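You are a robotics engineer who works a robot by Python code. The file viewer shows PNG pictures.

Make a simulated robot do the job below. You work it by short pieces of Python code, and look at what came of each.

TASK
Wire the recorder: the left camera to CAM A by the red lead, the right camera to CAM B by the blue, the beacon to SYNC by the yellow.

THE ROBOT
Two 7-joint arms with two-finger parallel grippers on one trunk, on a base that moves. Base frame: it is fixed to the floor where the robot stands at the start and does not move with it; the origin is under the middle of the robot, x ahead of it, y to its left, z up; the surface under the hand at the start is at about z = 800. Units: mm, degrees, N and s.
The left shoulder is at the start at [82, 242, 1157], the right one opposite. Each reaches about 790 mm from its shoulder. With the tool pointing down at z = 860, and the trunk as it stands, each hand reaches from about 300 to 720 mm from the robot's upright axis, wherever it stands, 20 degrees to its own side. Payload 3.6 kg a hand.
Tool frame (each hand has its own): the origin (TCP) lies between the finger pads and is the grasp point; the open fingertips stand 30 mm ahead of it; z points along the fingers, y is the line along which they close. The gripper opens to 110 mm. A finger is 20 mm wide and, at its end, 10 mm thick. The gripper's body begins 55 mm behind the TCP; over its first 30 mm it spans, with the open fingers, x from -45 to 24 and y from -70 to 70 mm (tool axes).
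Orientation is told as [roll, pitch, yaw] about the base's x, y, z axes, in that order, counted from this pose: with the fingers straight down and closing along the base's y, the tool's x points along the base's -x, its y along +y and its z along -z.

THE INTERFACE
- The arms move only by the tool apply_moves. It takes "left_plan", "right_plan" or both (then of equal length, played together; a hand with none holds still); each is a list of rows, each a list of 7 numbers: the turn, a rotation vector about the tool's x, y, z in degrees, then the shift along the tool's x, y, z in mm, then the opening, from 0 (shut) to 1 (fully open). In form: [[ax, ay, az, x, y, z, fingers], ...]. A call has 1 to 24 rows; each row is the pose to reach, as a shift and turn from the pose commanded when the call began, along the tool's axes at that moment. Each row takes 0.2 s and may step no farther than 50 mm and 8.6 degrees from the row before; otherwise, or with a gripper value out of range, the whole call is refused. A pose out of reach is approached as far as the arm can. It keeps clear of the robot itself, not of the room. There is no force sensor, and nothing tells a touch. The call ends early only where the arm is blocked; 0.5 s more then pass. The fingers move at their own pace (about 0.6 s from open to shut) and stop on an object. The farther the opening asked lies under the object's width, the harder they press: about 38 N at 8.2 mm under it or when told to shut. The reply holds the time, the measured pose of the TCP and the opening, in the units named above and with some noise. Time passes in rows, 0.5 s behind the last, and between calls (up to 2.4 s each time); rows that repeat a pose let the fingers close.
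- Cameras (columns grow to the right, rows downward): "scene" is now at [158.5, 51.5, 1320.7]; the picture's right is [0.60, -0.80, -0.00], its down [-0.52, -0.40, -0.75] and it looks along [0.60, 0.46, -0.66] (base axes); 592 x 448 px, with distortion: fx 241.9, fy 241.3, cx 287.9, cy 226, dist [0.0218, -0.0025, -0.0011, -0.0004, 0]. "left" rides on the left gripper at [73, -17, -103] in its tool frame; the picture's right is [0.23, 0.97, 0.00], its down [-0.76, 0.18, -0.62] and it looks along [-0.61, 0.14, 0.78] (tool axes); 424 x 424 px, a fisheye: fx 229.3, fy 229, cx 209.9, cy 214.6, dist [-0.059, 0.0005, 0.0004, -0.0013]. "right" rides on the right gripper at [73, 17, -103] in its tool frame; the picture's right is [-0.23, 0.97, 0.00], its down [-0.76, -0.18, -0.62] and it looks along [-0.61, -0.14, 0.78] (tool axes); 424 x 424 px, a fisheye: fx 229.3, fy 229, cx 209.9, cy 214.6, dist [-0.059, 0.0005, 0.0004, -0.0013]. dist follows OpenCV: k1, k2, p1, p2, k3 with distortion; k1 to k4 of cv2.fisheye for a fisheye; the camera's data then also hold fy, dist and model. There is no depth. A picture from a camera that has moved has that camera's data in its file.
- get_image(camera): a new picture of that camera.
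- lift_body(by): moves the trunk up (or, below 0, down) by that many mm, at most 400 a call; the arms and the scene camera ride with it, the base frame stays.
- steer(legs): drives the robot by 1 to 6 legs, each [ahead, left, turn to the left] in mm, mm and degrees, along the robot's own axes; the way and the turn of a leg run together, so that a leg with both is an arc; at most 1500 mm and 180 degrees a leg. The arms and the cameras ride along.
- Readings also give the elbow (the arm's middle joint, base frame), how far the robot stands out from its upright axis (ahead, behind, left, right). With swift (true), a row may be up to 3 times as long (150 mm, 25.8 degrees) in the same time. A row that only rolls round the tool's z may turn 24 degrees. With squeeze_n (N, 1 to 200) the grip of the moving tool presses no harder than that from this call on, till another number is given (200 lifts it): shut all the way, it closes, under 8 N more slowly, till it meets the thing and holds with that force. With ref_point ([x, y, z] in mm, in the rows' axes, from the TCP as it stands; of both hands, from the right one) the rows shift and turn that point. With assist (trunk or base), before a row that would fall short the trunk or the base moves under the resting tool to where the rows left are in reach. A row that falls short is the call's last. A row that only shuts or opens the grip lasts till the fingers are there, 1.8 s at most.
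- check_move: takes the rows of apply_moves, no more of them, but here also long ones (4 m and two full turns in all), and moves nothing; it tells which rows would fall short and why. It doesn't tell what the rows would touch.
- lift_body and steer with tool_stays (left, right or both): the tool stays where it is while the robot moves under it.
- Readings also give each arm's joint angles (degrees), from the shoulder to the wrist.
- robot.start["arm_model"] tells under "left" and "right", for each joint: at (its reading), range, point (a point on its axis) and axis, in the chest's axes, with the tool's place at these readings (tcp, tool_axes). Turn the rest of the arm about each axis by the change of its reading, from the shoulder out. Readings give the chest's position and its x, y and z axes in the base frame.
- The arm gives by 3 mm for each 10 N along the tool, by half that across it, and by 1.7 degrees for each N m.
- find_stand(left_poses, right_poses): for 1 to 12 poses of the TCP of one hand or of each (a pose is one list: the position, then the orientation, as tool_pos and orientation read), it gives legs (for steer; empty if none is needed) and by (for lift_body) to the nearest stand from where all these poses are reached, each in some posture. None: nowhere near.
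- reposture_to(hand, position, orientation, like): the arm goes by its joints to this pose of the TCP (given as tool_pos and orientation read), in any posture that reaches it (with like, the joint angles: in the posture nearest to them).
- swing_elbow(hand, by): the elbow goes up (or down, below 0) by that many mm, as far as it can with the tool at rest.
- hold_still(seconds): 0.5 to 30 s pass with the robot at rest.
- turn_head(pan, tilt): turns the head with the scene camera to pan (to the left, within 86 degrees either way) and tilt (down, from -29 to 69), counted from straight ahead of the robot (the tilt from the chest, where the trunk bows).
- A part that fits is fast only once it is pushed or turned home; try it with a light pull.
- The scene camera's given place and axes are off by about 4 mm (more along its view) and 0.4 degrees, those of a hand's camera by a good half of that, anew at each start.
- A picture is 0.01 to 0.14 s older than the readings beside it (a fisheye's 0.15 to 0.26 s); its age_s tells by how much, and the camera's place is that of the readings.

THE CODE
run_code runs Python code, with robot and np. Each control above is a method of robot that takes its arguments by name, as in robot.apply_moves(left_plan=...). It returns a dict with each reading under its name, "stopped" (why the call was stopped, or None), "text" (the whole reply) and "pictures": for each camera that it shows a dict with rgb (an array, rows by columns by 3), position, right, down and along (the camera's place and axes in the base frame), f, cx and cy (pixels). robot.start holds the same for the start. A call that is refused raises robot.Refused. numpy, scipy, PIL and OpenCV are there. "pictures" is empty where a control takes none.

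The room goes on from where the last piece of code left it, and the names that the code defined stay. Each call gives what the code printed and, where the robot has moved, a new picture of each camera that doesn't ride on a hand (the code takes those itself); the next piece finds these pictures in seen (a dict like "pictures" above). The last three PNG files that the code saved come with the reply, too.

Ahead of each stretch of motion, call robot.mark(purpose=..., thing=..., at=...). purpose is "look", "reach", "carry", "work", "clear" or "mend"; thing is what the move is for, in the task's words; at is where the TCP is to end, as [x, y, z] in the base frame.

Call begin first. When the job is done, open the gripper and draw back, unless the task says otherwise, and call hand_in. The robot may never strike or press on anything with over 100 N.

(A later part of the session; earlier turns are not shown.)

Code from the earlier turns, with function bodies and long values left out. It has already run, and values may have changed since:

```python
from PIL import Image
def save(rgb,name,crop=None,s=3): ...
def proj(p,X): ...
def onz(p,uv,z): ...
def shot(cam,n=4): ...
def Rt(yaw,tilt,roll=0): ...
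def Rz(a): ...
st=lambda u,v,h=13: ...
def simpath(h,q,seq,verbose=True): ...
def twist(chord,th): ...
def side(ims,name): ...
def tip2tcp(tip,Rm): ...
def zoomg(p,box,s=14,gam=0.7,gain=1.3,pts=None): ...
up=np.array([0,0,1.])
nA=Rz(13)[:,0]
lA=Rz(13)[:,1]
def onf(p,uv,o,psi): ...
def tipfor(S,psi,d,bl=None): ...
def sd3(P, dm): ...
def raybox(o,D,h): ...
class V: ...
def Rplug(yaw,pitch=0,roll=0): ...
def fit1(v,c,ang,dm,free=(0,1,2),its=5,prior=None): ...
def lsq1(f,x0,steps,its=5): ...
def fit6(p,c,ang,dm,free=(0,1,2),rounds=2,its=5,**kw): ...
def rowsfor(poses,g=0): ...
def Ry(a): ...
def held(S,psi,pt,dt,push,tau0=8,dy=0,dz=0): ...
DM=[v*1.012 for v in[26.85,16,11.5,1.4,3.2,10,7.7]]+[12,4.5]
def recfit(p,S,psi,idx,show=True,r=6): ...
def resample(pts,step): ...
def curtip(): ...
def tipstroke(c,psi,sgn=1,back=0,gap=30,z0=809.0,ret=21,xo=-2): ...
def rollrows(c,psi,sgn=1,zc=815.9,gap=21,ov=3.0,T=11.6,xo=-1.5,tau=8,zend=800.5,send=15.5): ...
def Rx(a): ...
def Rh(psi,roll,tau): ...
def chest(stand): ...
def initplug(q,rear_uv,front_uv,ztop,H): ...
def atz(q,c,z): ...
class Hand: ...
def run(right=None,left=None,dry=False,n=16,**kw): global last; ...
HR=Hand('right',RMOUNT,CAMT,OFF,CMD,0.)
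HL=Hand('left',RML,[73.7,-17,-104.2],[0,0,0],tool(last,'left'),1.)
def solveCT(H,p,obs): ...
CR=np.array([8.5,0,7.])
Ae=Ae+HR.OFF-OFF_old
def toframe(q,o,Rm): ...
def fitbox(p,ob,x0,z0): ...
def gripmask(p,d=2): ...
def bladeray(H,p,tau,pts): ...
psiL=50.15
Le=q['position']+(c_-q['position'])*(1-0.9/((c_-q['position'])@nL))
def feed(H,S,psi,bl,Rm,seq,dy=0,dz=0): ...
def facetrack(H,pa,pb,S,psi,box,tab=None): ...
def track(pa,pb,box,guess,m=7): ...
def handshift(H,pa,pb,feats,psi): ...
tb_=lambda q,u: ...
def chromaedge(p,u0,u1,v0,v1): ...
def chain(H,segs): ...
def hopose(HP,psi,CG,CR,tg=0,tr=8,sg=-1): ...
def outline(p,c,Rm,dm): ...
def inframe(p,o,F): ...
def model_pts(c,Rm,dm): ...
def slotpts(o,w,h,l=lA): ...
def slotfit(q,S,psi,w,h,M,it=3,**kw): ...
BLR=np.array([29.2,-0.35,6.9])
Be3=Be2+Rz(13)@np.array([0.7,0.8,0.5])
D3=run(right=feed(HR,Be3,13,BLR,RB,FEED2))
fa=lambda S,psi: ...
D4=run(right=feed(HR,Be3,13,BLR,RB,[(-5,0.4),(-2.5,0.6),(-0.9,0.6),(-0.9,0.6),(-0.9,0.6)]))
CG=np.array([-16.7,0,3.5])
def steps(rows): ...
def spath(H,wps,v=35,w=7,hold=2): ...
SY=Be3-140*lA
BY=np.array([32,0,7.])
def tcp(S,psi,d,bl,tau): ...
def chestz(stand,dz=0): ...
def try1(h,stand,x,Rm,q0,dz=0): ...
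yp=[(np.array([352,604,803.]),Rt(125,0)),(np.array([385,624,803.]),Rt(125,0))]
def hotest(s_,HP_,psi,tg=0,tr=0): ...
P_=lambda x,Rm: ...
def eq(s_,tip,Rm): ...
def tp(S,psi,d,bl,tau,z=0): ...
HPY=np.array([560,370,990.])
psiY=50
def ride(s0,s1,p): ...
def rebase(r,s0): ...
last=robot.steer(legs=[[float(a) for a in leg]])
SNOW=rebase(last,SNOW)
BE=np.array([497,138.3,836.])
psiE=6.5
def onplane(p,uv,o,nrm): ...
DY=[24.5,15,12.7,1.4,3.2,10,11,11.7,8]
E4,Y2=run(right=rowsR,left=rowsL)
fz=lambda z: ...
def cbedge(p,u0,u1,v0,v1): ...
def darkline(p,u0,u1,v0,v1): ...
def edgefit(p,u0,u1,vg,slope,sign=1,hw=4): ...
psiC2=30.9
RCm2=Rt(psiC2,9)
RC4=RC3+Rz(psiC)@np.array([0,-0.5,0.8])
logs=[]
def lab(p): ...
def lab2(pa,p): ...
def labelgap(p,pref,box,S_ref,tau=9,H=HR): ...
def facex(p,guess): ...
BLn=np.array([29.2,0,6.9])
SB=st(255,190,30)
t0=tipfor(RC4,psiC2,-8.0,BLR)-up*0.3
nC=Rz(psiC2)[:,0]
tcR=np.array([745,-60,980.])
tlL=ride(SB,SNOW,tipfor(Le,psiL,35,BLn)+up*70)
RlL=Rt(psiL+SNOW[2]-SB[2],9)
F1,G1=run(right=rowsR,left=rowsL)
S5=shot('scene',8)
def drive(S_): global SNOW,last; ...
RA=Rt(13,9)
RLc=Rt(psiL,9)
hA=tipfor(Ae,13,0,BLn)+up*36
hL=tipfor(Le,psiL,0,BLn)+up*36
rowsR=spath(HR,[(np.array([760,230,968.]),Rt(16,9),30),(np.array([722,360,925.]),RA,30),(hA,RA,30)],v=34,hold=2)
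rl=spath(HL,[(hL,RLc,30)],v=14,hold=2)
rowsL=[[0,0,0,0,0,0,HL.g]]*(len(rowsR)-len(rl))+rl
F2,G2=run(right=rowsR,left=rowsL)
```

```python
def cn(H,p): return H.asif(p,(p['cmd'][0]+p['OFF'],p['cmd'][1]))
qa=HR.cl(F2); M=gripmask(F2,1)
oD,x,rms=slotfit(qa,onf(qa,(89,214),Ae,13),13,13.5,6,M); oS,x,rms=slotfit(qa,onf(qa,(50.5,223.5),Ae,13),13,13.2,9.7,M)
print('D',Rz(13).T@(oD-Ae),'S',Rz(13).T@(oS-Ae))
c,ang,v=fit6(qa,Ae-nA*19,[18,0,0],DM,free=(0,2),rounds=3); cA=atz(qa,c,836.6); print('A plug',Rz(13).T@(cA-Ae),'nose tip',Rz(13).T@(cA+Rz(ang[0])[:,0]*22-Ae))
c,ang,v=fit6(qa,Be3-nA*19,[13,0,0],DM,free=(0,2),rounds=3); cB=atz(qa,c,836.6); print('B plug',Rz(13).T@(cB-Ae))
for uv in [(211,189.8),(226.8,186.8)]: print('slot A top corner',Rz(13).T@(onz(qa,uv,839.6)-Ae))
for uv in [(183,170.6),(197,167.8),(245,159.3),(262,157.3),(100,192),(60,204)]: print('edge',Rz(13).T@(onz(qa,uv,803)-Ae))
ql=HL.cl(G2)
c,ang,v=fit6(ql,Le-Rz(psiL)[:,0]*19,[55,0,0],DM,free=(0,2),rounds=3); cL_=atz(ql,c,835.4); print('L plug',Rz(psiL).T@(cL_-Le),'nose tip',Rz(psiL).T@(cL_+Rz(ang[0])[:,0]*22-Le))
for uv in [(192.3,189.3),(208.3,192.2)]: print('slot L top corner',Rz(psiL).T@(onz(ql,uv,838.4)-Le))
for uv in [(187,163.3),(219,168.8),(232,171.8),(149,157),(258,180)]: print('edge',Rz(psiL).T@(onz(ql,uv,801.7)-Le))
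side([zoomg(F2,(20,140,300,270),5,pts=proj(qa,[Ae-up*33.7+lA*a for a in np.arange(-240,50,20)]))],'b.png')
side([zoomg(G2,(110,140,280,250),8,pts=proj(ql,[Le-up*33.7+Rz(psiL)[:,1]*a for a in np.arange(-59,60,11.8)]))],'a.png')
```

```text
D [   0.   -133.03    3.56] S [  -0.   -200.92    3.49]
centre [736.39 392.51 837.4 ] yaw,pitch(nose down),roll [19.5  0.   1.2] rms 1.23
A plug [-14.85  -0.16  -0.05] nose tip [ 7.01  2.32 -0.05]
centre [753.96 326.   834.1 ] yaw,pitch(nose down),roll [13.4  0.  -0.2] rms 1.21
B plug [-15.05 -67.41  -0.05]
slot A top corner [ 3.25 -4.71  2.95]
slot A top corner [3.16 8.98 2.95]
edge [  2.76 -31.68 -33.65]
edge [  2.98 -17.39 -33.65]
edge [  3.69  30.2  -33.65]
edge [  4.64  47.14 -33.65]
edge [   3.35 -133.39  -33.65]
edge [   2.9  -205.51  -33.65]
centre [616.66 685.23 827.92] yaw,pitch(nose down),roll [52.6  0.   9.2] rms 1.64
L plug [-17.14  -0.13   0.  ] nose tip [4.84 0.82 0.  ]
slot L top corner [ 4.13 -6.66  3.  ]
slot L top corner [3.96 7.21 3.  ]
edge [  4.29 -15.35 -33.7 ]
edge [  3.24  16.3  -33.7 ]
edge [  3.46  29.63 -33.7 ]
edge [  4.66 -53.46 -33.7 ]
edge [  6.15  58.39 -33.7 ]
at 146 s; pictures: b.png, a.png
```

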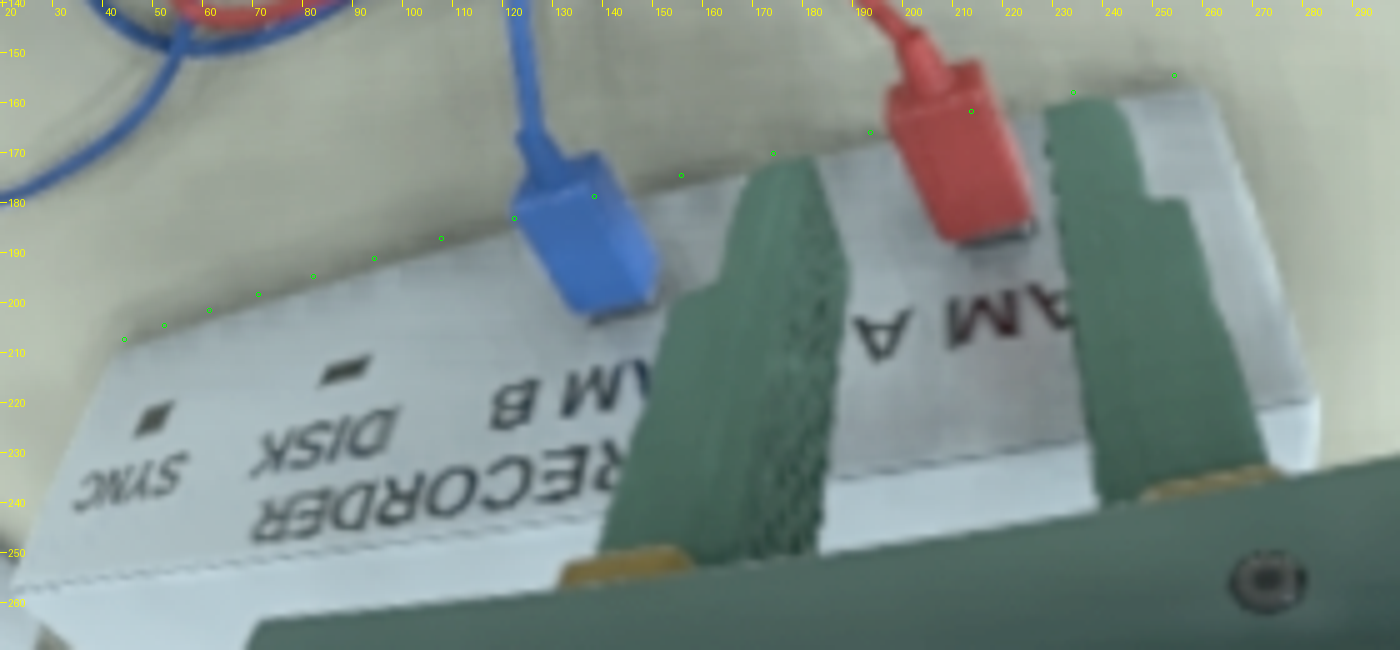

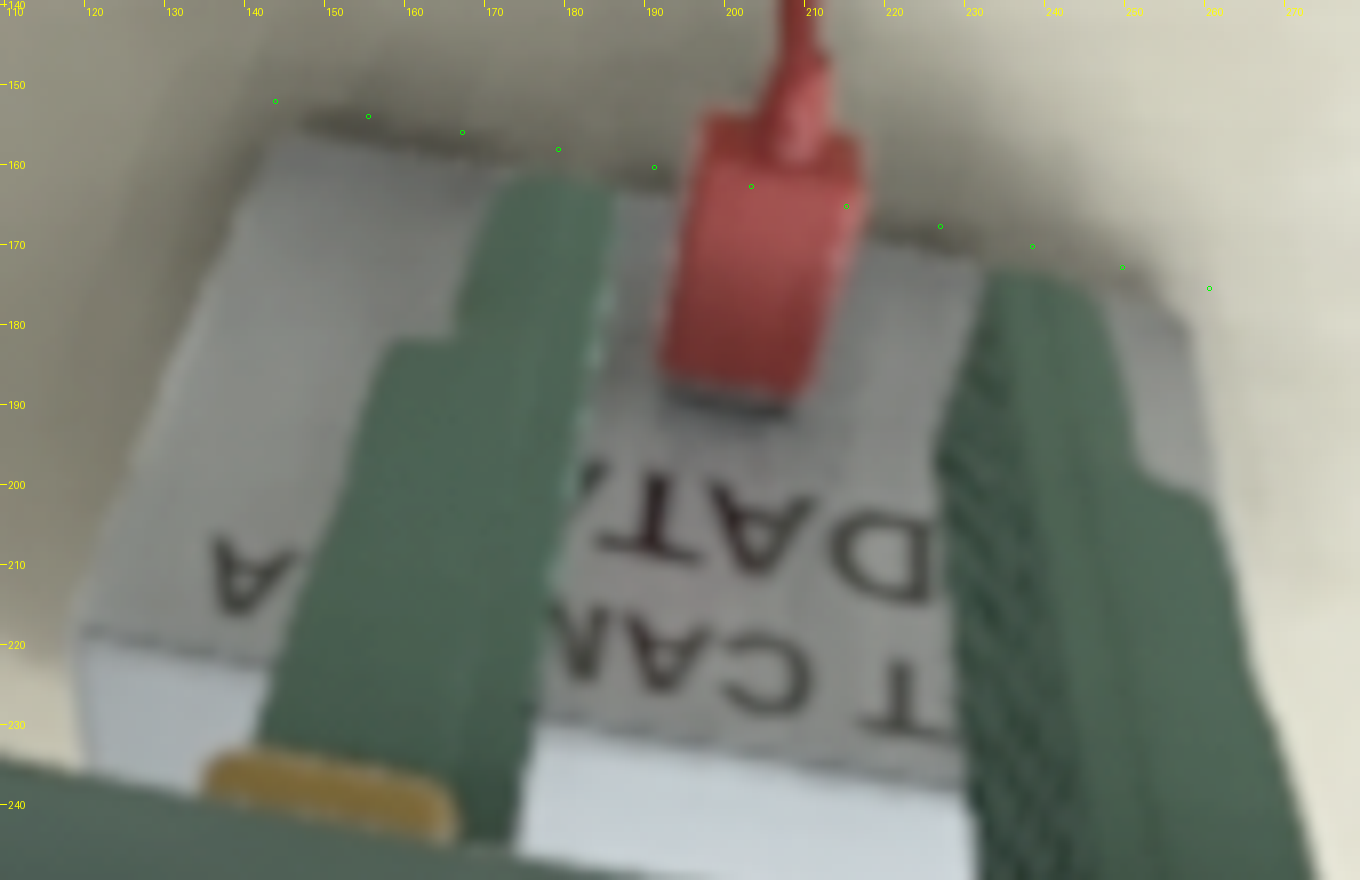

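```python
A2=Ae+Rz(13)@np.array([3.3,2.15,-0.3]); B2_=A2-69.8*lA; L2=Le+Rz(psiL)@np.array([4.0,0.3,0])
gA=tipfor(A2,13,-4.0,BLn); gL=tipfor(L2,psiL,-2.7,BLn)
robot.mark(purpose='mend',thing='red plugs at CAM A and the left camera, gripped again to press them home',at=list(tip2tcp(gA,RA)))
rowsR=chain(HR,[lambda H:H.path([(gA+up*16-lA*1.2-nA*0.5,RA,31),(gA-lA*0.5,RA,31)],v=13,hold=0),lambda H:H.rows([(gA,RA)]*4,0)])
rowsL=chain(HL,[lambda H:H.path([(gL+up*16,RLc,30),(gL,RLc,30)],v=13,hold=0),lambda H:H.rows([(gL,RLc)]*4,0)])
print(len(rowsR),len(rowsL))
F3,G3=run(right=rowsR,left=rowsL)
side([zoomg(F3,(185,160,235,250),10,gain=1.6),zoomg(G3,(180,160,230,250),10,gain=1.6),zoomg(D3,(185,160,235,250),10,gain=1.6)],'b.png')
```

```text
8 8
t 148.5 stop None []
right tip [729.58 393.21 829.45] gap 15.9 | cam-cmd [-1.05 -4.58 -2.24] rot [-0.25  0.1   0.51] read-cmd [-3.02 -5.59  0.72]
   q [74.1, 24.6, -94.8, 80.9, 87.9, -85.7, 103.8] elb [664.1, 105.8, 1135.2]
left tip [610.08 676.8  828.5 ] gap 15.9 | cam-cmd [ 0.17 -1.2  -0.61] rot [-0.22  0.07 -0.04] read-cmd [-4.19 -3.12 -0.33]
   q [88.3, 21.3, -118.1, 70.7, -114.1, 65.9, -122.5] elb [345.3, 705.3, 1198.2]
at 149 s; pictures: scene, b.png
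```

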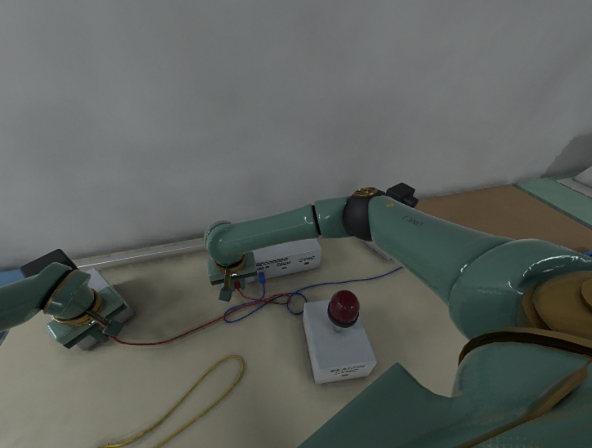

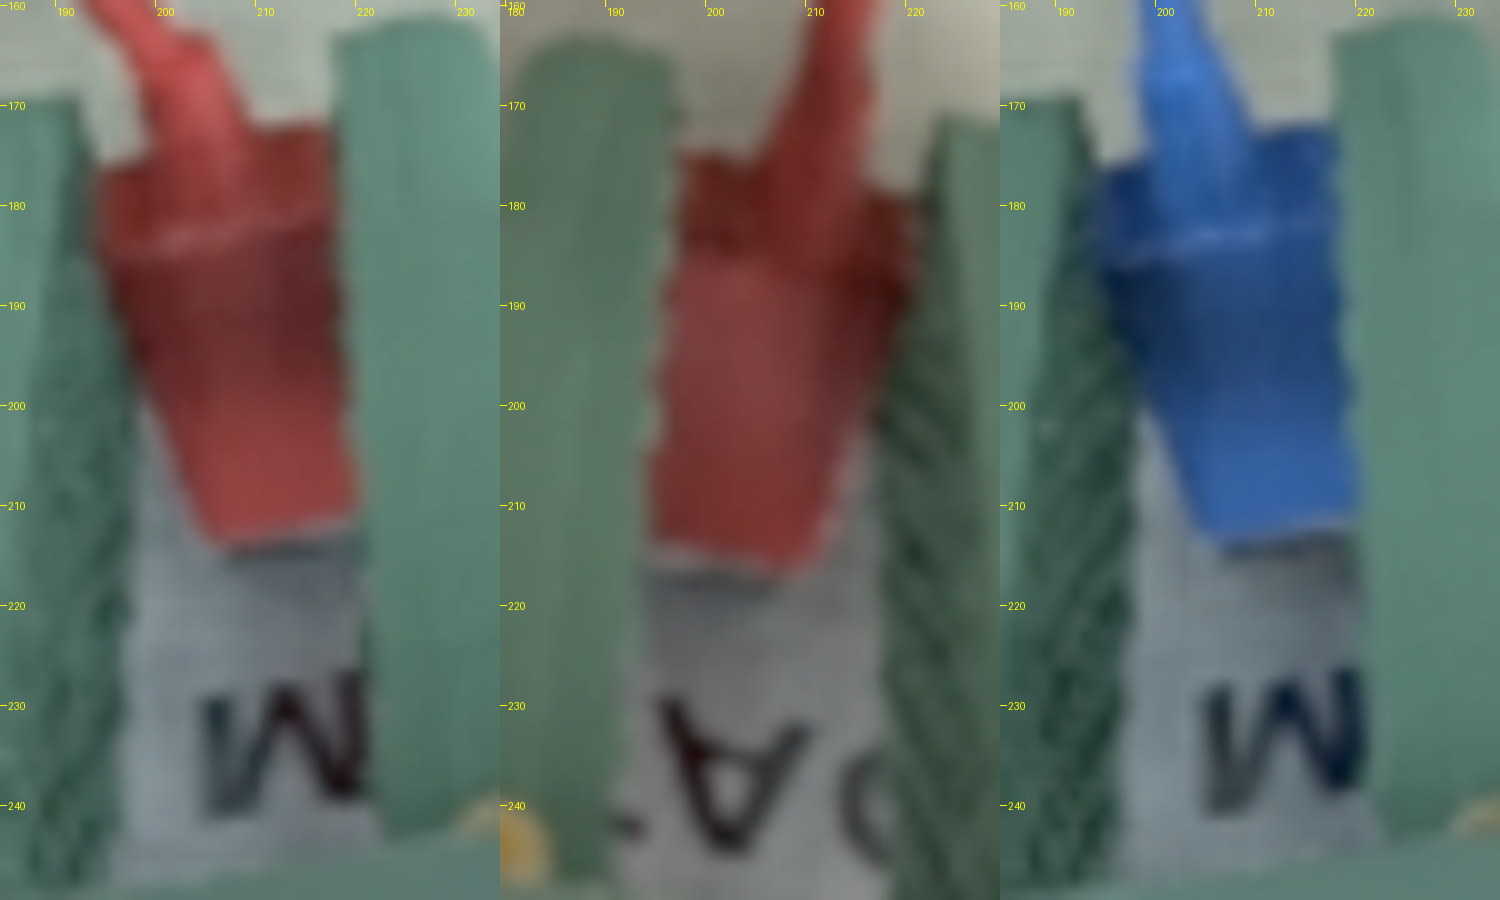

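```python
robot.mark(purpose='work',thing='red plugs pressed fully home in CAM A and the left camera',at=list(tip2tcp(tipfor(A2,13,-8.3,BLn),RA)))
sq=[(-6,0),(-8,0),(-9.5,0),(-11,0),(-12.3,0),(-12.3,0),(-12.3,0)]
F4,G4=run(right=feed(HR,A2,13,BLn,RA,sq),left=feed(HL,L2,psiL,BLn,RLc,[(d+0.8,z) for d,z in sq]))
boxA=(203,226,220,243); boxL=(193,227,213,247)
def adv(H,p0,p,box,tau=9,hl=17,m=7,guess=(-1,-2)):
    g,cc=track(p0,p,box,guess,m); cu=np.array([(box[0]+box[2]-1)/2,(box[1]+box[3]-1)/2])
    a=onz(H.handcam(p0,tau),cu,6.9+hl); b=onz(H.handcam(p,tau),cu+g,6.9+hl); return (a-b)[:2].round(2),round(cc,2)
print('A advanced',adv(HR,F3,F4,boxA),'L advanced',adv(HL,G3,G4,boxL))
side([zoomg(F4,(185,160,235,250),10,gain=1.6),zoomg(G4,(180,160,230,250),10,gain=1.6)],'b.png')
```

```text
t 150.0 stop None []
right tip [737.67 395.07 829.45] gap 15.8 | cam-cmd [-5.54 -6.82 -1.06] rot [-0.35  0.3   0.32] read-cmd [-9.11 -6.36  0.22]
   q [74.0, 24.1, -94.3, 79.1, 88.6, -85.5, 102.2] elb [663.2, 113.0, 1136.9]
left tip [615.72 683.56 828.5 ] gap 15.8 | cam-cmd [-2.46 -4.94  0.34] rot [-0.42  0.29  0.13] read-cmd [-4.42 -7.18 -0.83]
   q [87.8, 20.6, -117.7, 68.3, -112.7, 66.2, -124.8] elb [347.7, 701.8, 1195.8]
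A advanced (array([ 3.75, -0.14]), 0.98) L advanced (array([ 4.15, -0.04]), 0.97)
at 150 s; pictures: scene, b.png
```

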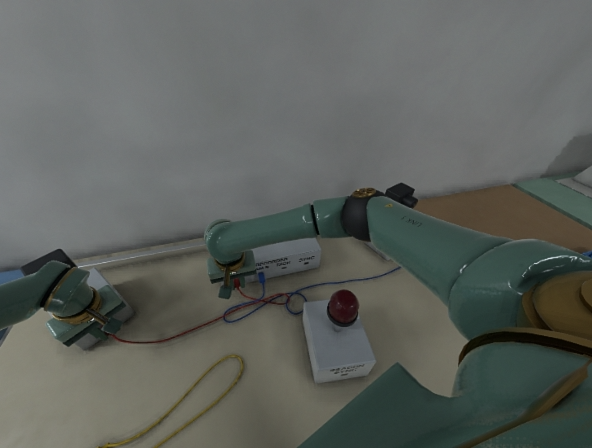

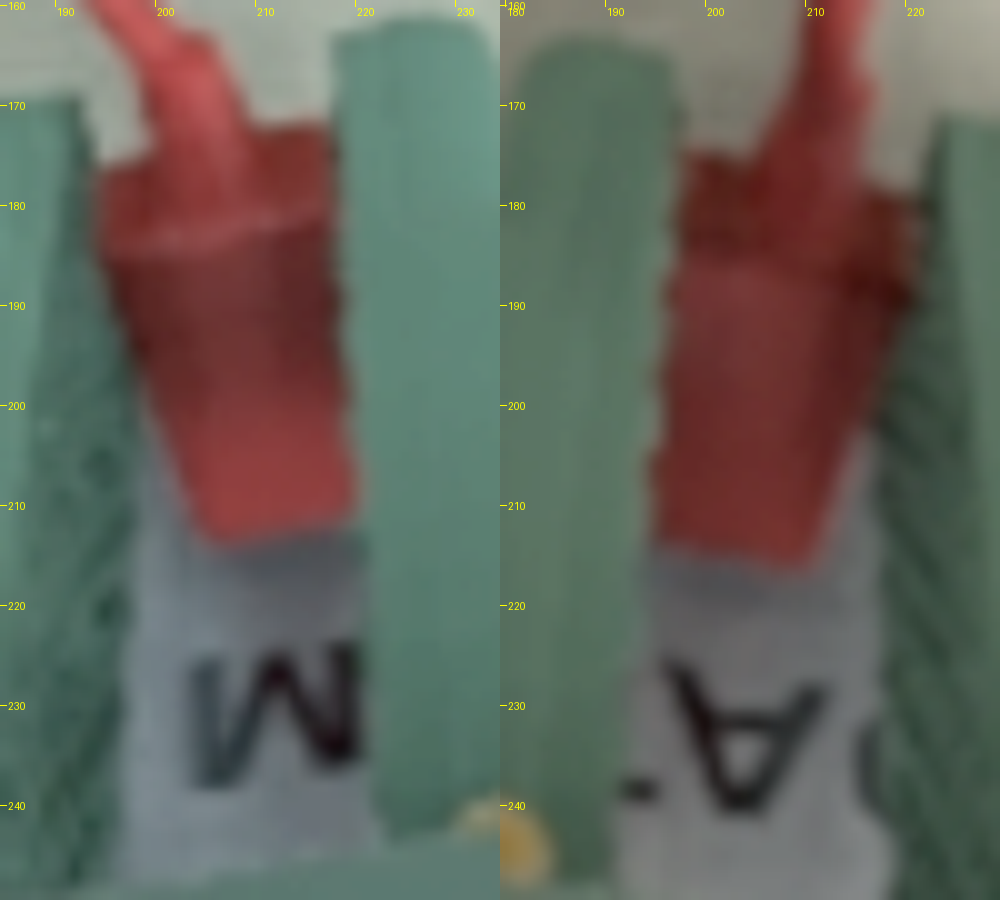

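```python
sq=[(-13.6,0),(-14.6,0),(-14.6,0),(-14.6,0)]
F5,G5=run(right=feed(HR,A2,13,BLn,RA,sq),left=feed(HL,L2,psiL,BLn,RLc,[(d+0.3,z) for d,z in sq]))
print('A advanced',adv(HR,F3,F5,boxA,guess=(-1,-4)),'L advanced',adv(HL,G3,G5,boxL,guess=(0,-4)))
def cred(p,u0,u1):
    k=chromaedge(p,u0,u1,207,221); return round(np.polyval(k,(u0+u1-1)/2),2)
print('edges A',[cred(p,208,218) for p in (F3,F4,F5)],'L',[cred(p,196,208) for p in (G3,G4,G5)])
side([zoomg(F5,(185,160,235,250),10,gain=1.6),zoomg(G5,(180,160,230,250),10,gain=1.6),zoomg(logs[-1],(185,160,235,250),10,gain=1.6)],'b.png')
```

```text
t 150.9 stop None []
right tip [739.91 395.59 829.45] gap 15.8 | cam-cmd [-8.59 -6.63 -1.06] rot [-0.55  0.68  0.27] read-cmd [-10.85  -6.48   0.42]
   q [74.0, 23.8, -94.2, 78.4, 89.1, -85.6, 101.8] elb [663.5, 111.6, 1137.1]
left tip [617.51 685.71 828.5 ] gap 15.8 | cam-cmd [-4.23 -6.99  0.04] rot [-0.76  0.59  0.06] read-cmd [-6.42 -7.73  0.57]
   q [87.7, 20.4, -117.5, 67.4, -112.0, 66.4, -125.8] elb [344.9, 703.1, 1195.1]
A advanced (array([4.76, 0.04]), 0.98) L advanced (array([ 5.25, -0.1 ]), 0.97)
edges A [np.float64(212.94), np.float64(212.81), np.float64(212.73)] L [np.float64(215.33), np.float64(215.21), np.float64(215.01)]
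at 151 s; pictures: scene, b.png
```

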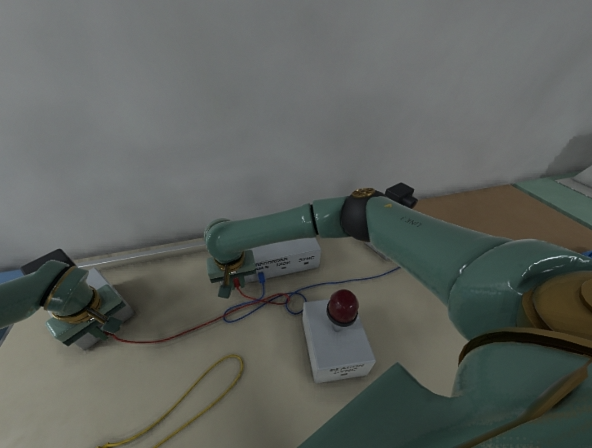

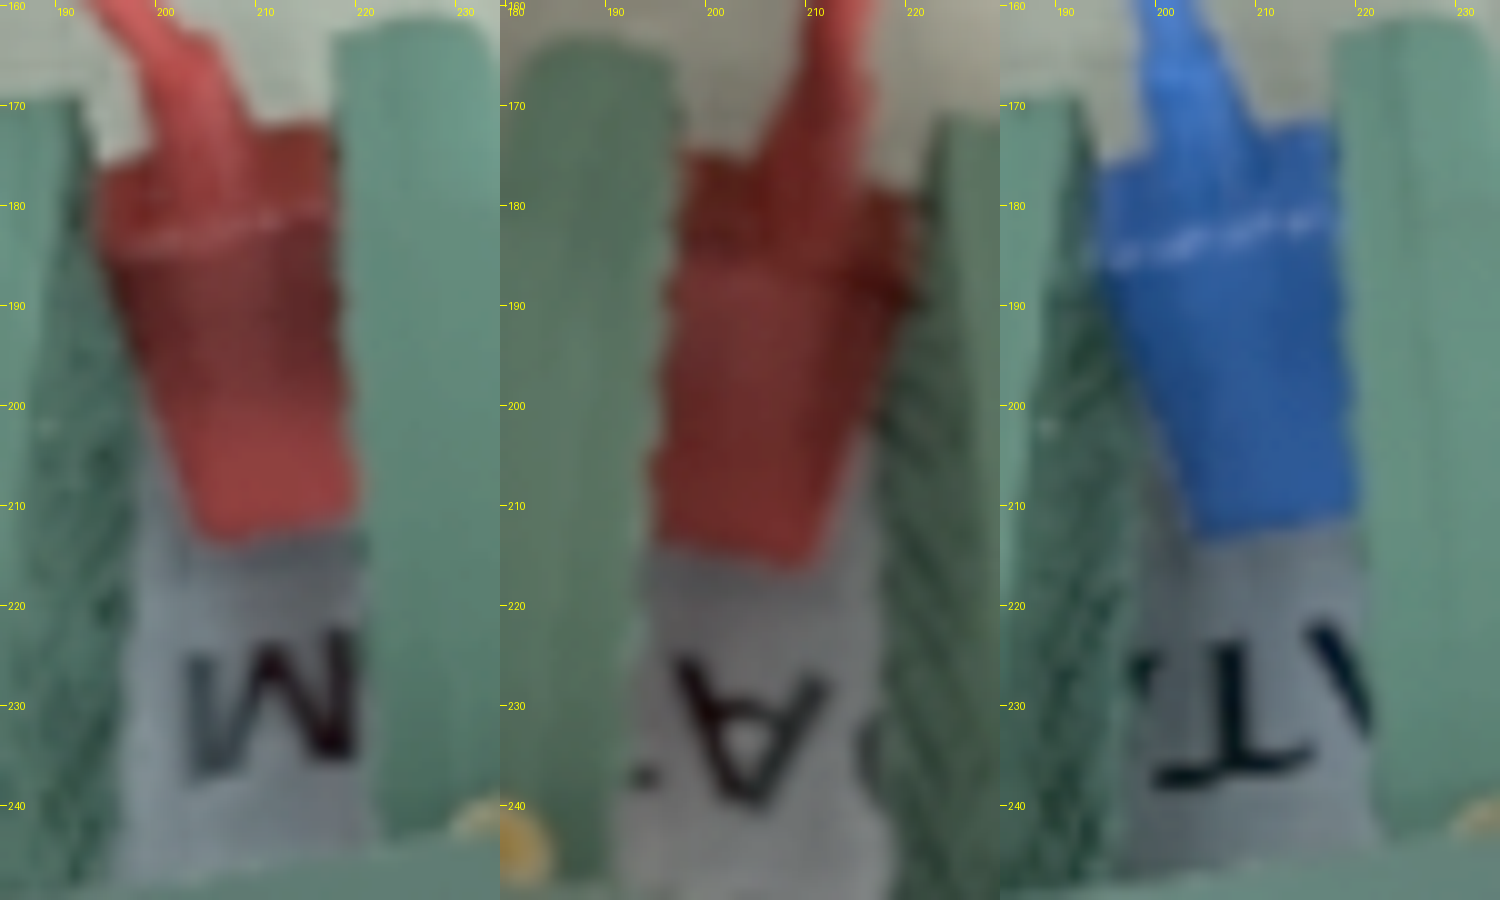

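```python
F6,G6=run(right=feed(HR,A2,13,BLn,RA,[(-16.2,0)]*3),left=feed(HL,L2,psiL,BLn,RLc,[(-15.7,0)]*3))
print('A advanced',adv(HR,F3,F6,boxA,guess=(-1,-4)),'L advanced',adv(HL,G3,G6,boxL,guess=(0,-4)))
print('edges A',[cred(p,208,218) for p in (F3,F4,F5,F6)],'L',[cred(p,196,208) for p in (G3,G4,G5,G6)])
```

```text
t 151.6 stop None []
right tip [741.47 395.95 829.45] gap 15.8 | cam-cmd [-8.98 -6.18 -0.48] rot [-0.55  0.95  0.22] read-cmd [-11.71  -6.34  -1.18]
   q [74.0, 23.7, -94.1, 77.8, 89.5, -85.6, 101.3] elb [660.7, 113.8, 1136.5]
left tip [618.41 686.78 828.5 ] gap 15.8 | cam-cmd [-5.03 -8.04  0.12] rot [-0.83  0.62  0.09] read-cmd [-7.22 -8.7   0.57]
   q [87.5, 20.2, -117.4, 66.9, -111.8, 66.5, -126.2] elb [348.7, 700.6, 1191.1]
A advanced (array([4.87, 0.08]), 0.98) L advanced (array([ 5.37, -0.16]), 0.96)
edges A [np.float64(212.94), np.float64(212.81), np.float64(212.73), np.float64(212.72)] L [np.float64(215.33), np.float64(215.21), np.float64(215.01), np.float64(214.98)]
at 152 s; pictures: scene
```

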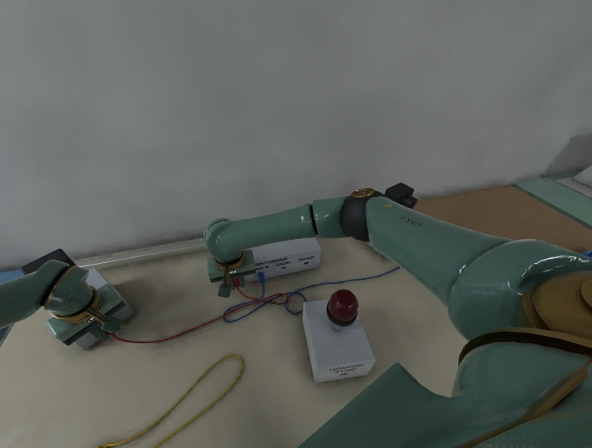

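```python
robot.mark(purpose='work',thing='red plugs in CAM A and the left camera (light pull)',at=list(tip2tcp(tipfor(A2,13,-6.6,BLn),RA)))
F7,G7=run(right=feed(HR,A2,13,BLn,RA,[(-12.5,0),(-9,0),(-6.6,0),(-6.6,0),(-6.6,0)]),left=feed(HL,L2,psiL,BLn,RLc,[(-12,0),(-8.3,0),(-5.8,0),(-5.8,0),(-5.8,0)]))
print('A advanced',adv(HR,F3,F7,boxA,guess=(-1,-4)),'L advanced',adv(HL,G3,G7,boxL,guess=(0,-4)))
print('edges A',[cred(p,208,218) for p in (F6,F7)],'L',[cred(p,196,208) for p in (G6,G7)])
side([zoomg(F7,(185,160,235,250),10,gain=1.6),zoomg(G7,(180,160,230,250),10,gain=1.6)],'b.png')
save(F7['rgb'],'a.png',s=2)
```

```text
t 152.7 stop None []
right tip [732.11 393.79 829.45] gap 15.8 | cam-cmd [ 0.4  -5.11 -1.17] rot [-0.22 -0.13  0.26] read-cmd [-2.76 -4.28 -1.68]
   q [74.0, 24.4, -94.4, 80.1, 87.9, -85.6, 103.3] elb [662.0, 108.9, 1135.8]
left tip [612.06 679.18 828.5 ] gap 15.8 | cam-cmd [ 1.33 -0.63  0.14] rot [-0.22 -0.12  0.14] read-cmd [-0.97 -1.4   0.17]
   q [88.1, 21.0, -117.9, 69.5, -113.6, 65.9, -123.4] elb [345.0, 702.1, 1196.4]
A advanced (array([4.41, 0.14]), 0.98) L advanced (array([ 4.95, -0.15]), 0.95)
edges A [np.float64(212.72), np.float64(212.77)] L [np.float64(214.98), np.float64(214.99)]
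at 153 s; pictures: scene, b.png, a.png
```

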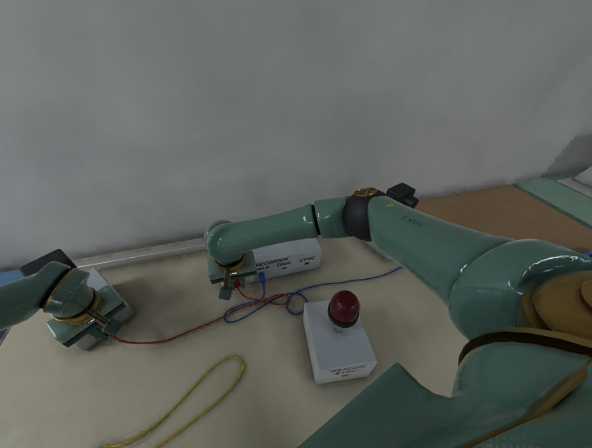

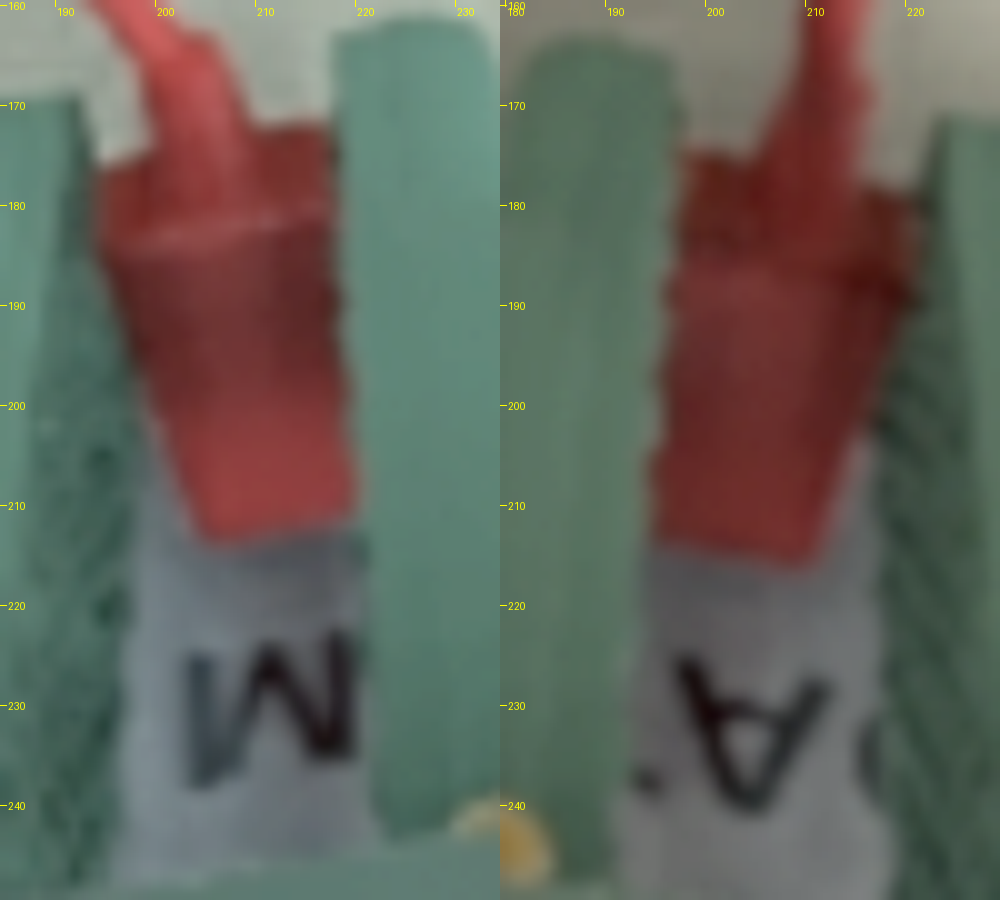

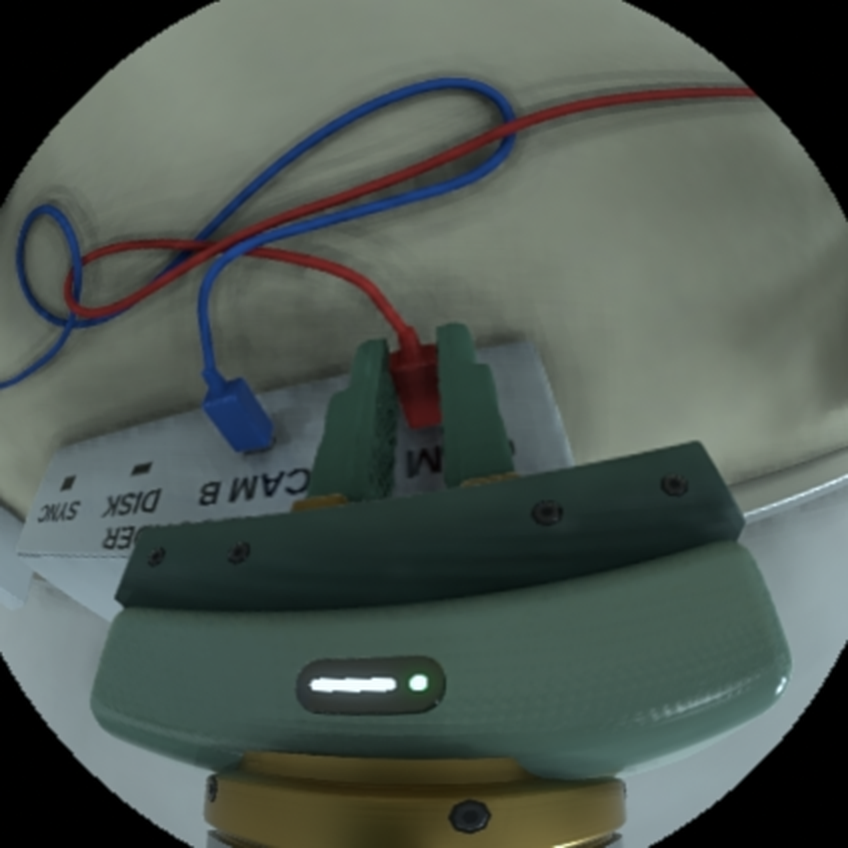

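```python
qy=HL.cl(Y2)
side([zoomg(Y2,(190,100,285,190),12,gain=1.1)],'b.png')
def fitdims(q,c,ang,dm,idx,zc=None):
    c=np.array(c,float); dm=list(dm); v=V(q,c,Rplug(*ang),dm); ang=list(ang)
    for _ in range(3):
        def unp(x):
            d=list(dm)
            for j,i in enumerate(idx): d[i]=x[3+j]
            return np.array([x[0],x[1],zc(d)]),[x[2],0,ang[2]],d
        def f(x):
            cc,a,d=unp(x); return v.res(cc,Rplug(*a),d)
        x,rms,sd=lsq1(f,[c[0],c[1],ang[0]]+[dm[i] for i in idx],[.06,.06,.25]+[.1]*len(idx),5); c,ang,dm=unp(x); v.prep(c,Rplug(*ang),dm)
    print('c',c,'yaw',round(ang[0],1),'dm',np.round(dm,1),'rms',round(rms,2)); return c,ang,dm,v
for c0 in ([396.5,611.4,806],[365,587.4,806]):
    for roll in (90,0):
        r_=fitdims(qy,c0,[127.3,0,roll],DY,(0,1,2,6,7,8),zc=(lambda d:798.5+d[1]/2) if roll else (lambda d:798.5+d[2]/2))
```

```text
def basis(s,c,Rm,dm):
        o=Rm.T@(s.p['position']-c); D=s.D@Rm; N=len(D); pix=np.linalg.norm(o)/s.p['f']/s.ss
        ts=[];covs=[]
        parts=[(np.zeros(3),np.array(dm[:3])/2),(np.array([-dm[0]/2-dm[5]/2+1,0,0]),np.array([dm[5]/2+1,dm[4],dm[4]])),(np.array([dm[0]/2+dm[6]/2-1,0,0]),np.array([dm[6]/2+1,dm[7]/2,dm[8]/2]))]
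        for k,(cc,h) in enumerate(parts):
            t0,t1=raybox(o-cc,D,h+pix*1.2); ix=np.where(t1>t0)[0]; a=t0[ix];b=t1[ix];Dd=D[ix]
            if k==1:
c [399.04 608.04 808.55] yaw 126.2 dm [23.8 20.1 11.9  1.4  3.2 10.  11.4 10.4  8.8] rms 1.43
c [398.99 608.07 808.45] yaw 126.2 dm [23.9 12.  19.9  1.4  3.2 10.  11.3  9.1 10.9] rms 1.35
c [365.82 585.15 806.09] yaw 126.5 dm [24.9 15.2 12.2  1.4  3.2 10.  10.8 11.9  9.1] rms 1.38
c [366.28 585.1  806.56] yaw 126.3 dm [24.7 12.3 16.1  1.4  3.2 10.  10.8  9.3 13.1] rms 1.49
at 153 s; pictures: b.png
```

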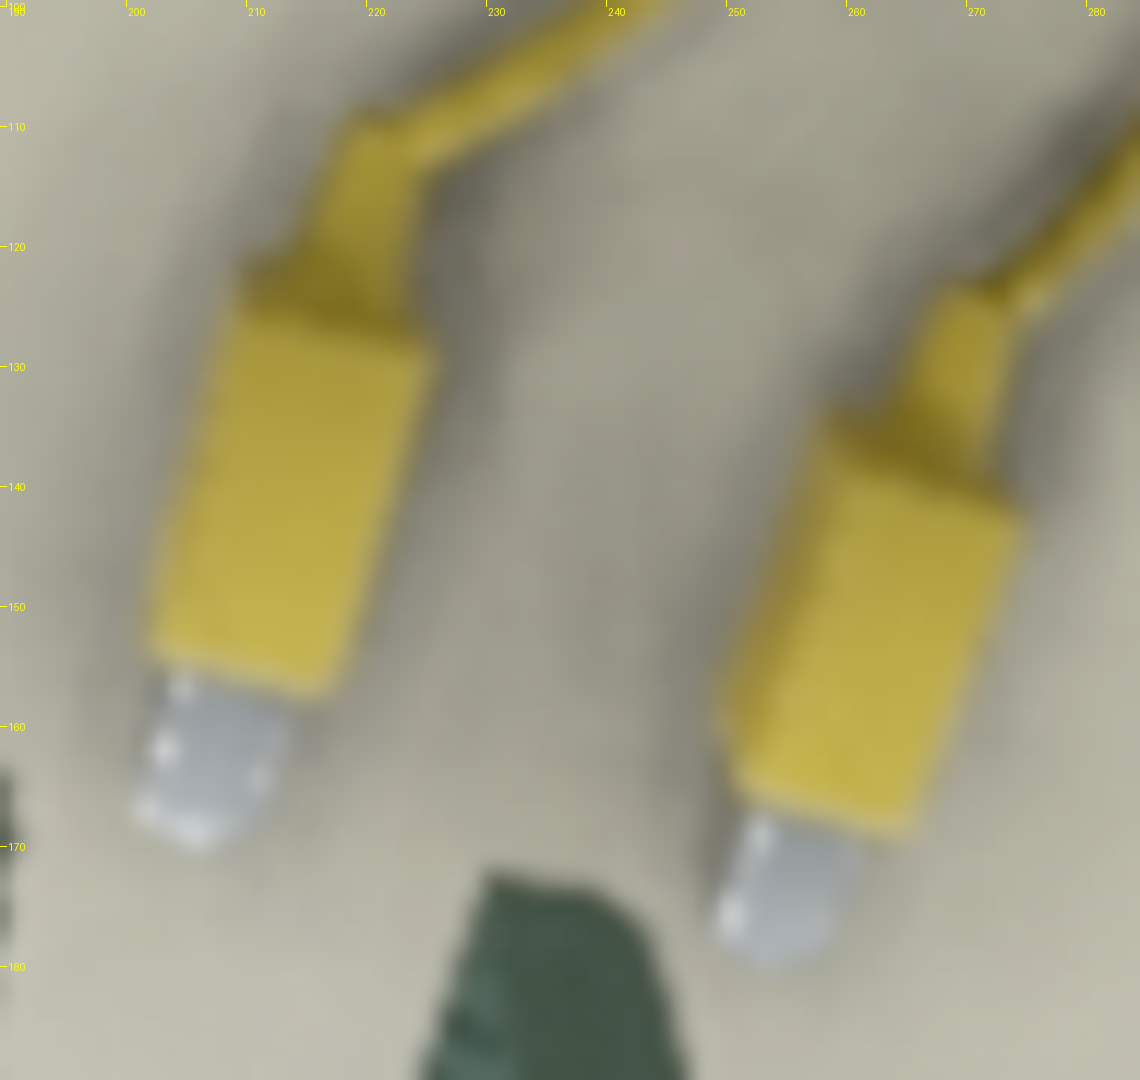

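```python
DY=[24.9,15.2,12.2,1.4,3.2,10,10.8,11.8,8.8]
tA0=tipfor(A2,13,-8.4,BLn); tL0=tipfor(L2,psiL,-7.7,BLn); gB=tipfor(B2_,13,-3.6,BLn); nL=Rz(psiL)[:,0]
cY=np.array([397.3+2.3,609.7+3.3,806.1]); yY=126.4; RY=Rt(yY,0); tipY=cY+Rz(yY)[:,0]*16; tipY[2]=803.3
rowsR=chain(HR,[lambda H:H.rows([(tA0,RA)],0),lambda H:H.rows([(tA0,RA)]*2,30),
      lambda H:spath(H,[(tA0+up*22-nA*1,RA,30),((tA0+gB)/2+up*36-nA*2,RA,30),(gB+up*22,RA,30),(gB,RA,30)],v=18,hold=1),lambda H:H.rows([(gB,RA)]*4,0)])
rowsL=chain(HL,[lambda H:H.rows([(tL0,RLc)],0),lambda H:H.rows([(tL0,RLc)]*2,30),
      lambda H:spath(H,[(tL0+up*24-nL*2,RLc,30),(tL0+up*55-nL*30,Rt(58,8),28),(np.array([470,630,895.]),Rt(100,2),26),(tipY+up*36,RY,25)],v=32,w=7.5,hold=2)])
print(len(rowsR),len(rowsL)); run(right=rowsR,left=rowsL,dry=True)
robot.mark(purpose='mend',thing='blue plug in CAM B, gripped again to press it home',at=list(tip2tcp(gB,RA)))
F8,Y3=run(right=rowsR,left=rowsL)
side([Image.fromarray(F8['rgb']).resize((848,848),Image.LANCZOS),Image.fromarray(Y3['rgb']).resize((848,848),Image.LANCZOS)],'a.png')
side([zoomg(F8,(185,160,235,250),10,gain=1.6),zoomg(D4,(185,160,235,250),10,gain=1.6)],'b.png')
```

```text
17 20
right 20 rows; pred q [ 73.  36. -94.  89.  86. -84. 101.] err 0.0 min margin 46 arm clr 74 cam clr 113 elbow [ 668.   49. 1141.]
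left 20 rows; pred q [  86.   53. -117.  120. -136.   76.  -30.] err 0.0 min margin 24 arm clr 402 cam clr 326 elbow [ 191.  784. 1198.]
every row is in reach
t 157.0 stop None []
right tip [744.89 325.11 829.45] gap 15.8 | cam-cmd [-1.36 -4.64 -1.35] rot [-0.33  0.04  0.24] read-cmd [-3.04 -5.49 -1.08]
   q [72.6, 36.4, -94.0, 90.3, 85.8, -84.3, 101.5] elb [666.3, 45.0, 1139.3]
left tip [390.11 625.88 839.3 ] gap 25.9 | cam-cmd [-1.71 -0.14 -0.27] rot [ 0.19  0.15 -0.11] read-cmd [-1.82 -4.4   0.9 ]
   q [85.2, 53.2, -116.5, 121.1, -136.7, 76.1, -30.0] elb [189.0, 784.1, 1196.6]
at 157 s; pictures: scene, a.png, b.png
```

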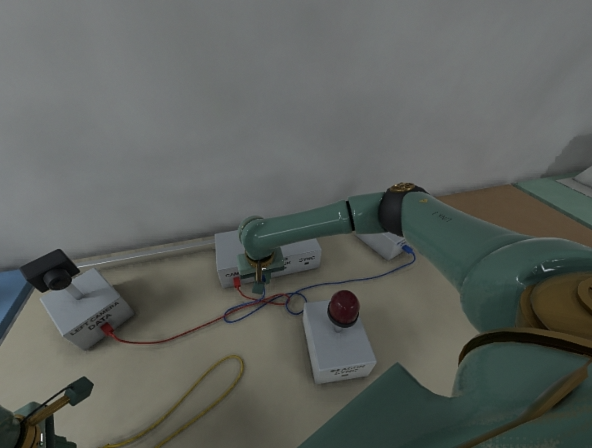

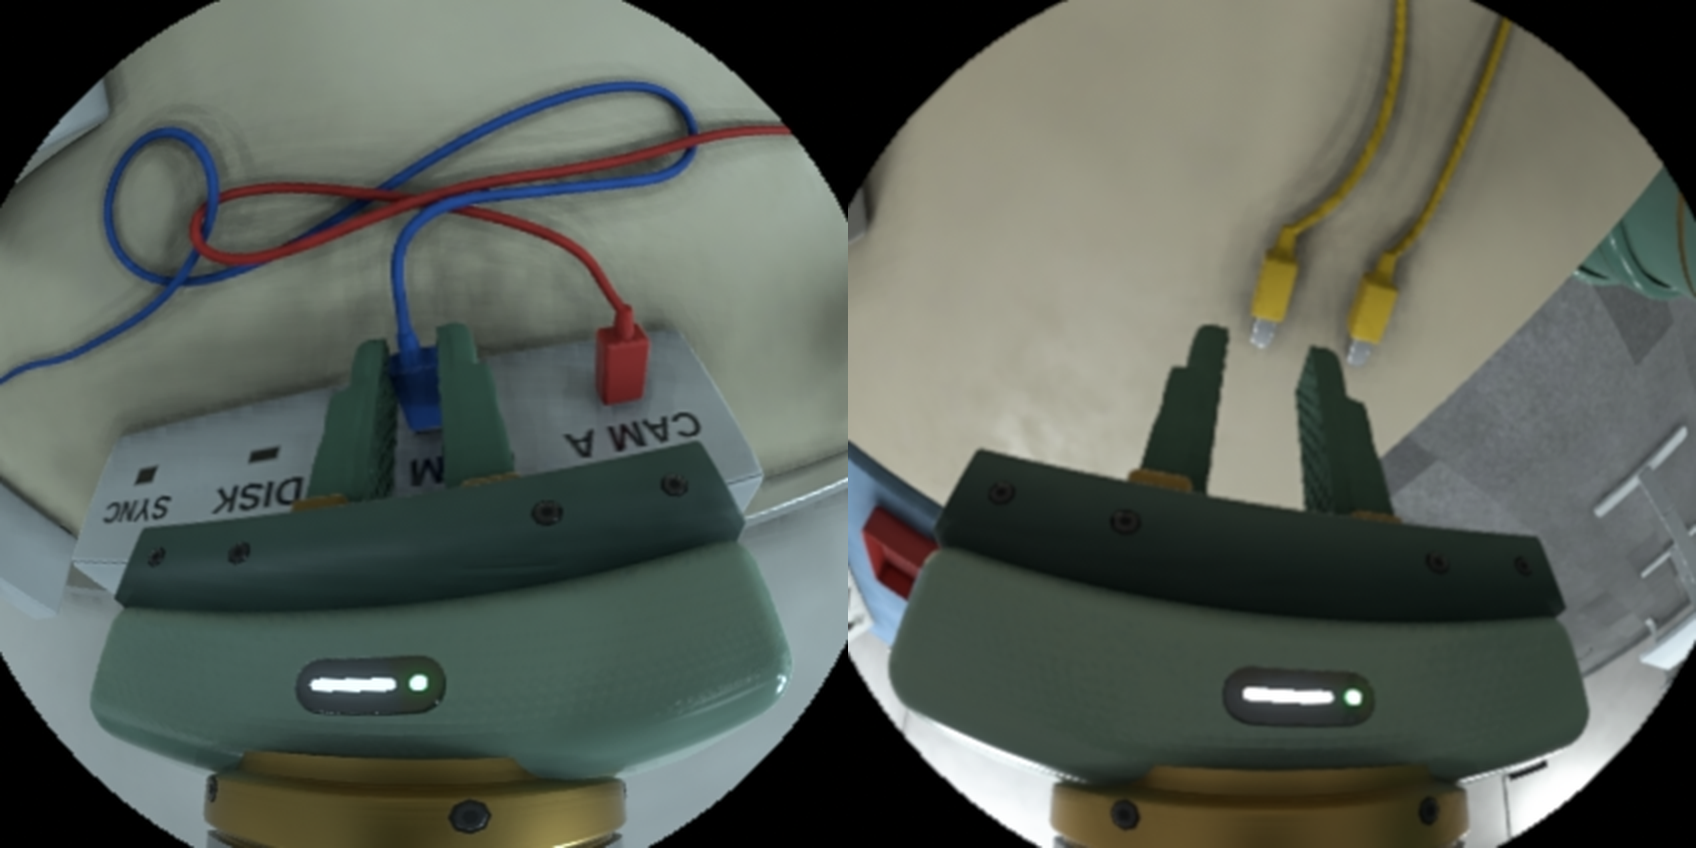

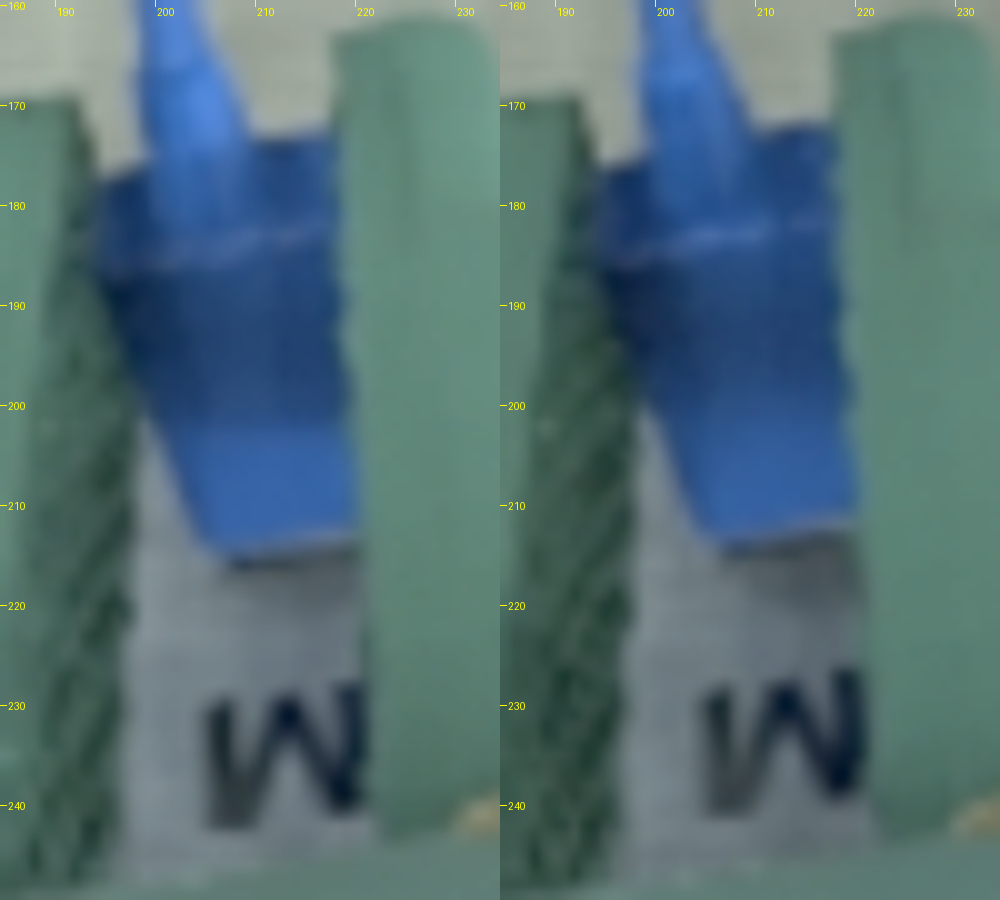

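```python
robot.mark(purpose='work',thing='blue plug pressed fully home in CAM B',at=list(tip2tcp(tipfor(B2_,13,-8.3,BLn),RA)))
F9=run(right=feed(HR,B2_,13,BLn,RA,[(-5.5,0),(-7.5,0),(-9.3,0),(-11,0),(-12.7,0),(-14.2,0),(-14.2,0),(-14.2,0)]))
boxB=(204,227,220,244)
print('B advanced',adv(HR,F8,F9,boxB,guess=(-1,-4)))
F10=run(right=feed(HR,B2_,13,BLn,RA,[(-15.7,0)]*3))
print('B advanced',adv(HR,F8,F10,boxB,guess=(-1,-4)),[round(cbedge(p,208,218,207,221),2) for p in (F8,F9,F10)])
side([zoomg(F10,(185,160,235,250),10,gain=1.6),zoomg(F6,(185,160,235,250),10,gain=1.6)],'b.png')
```

```text
t 158.7 stop None []
right tip [755.22 327.49 829.45] gap 15.8 | cam-cmd [-7.21 -5.17 -2.24] rot [-0.17  0.81  0.25] read-cmd [-8.86 -5.68 -0.58]
   q [72.6, 36.0, -93.5, 88.2, 87.2, -83.8, 99.1] elb [668.7, 44.2, 1141.2]
B advanced (array([4.98, 0.16]), 0.96)
t 159.4 stop None []
right tip [756.68 327.83 829.45] gap 15.8 | cam-cmd [-7.07 -6.81 -2.24] rot [-0.36  0.93  0.24] read-cmd [-10.23  -5.81  -0.58]
   q [72.6, 35.8, -93.4, 87.9, 87.5, -83.9, 99.0] elb [668.7, 49.2, 1139.8]
B advanced (array([5.18, 0.23]), 0.96) [np.float64(213.85), np.float64(213.62), np.float64(213.61)]
at 159 s; pictures: scene, b.png
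```

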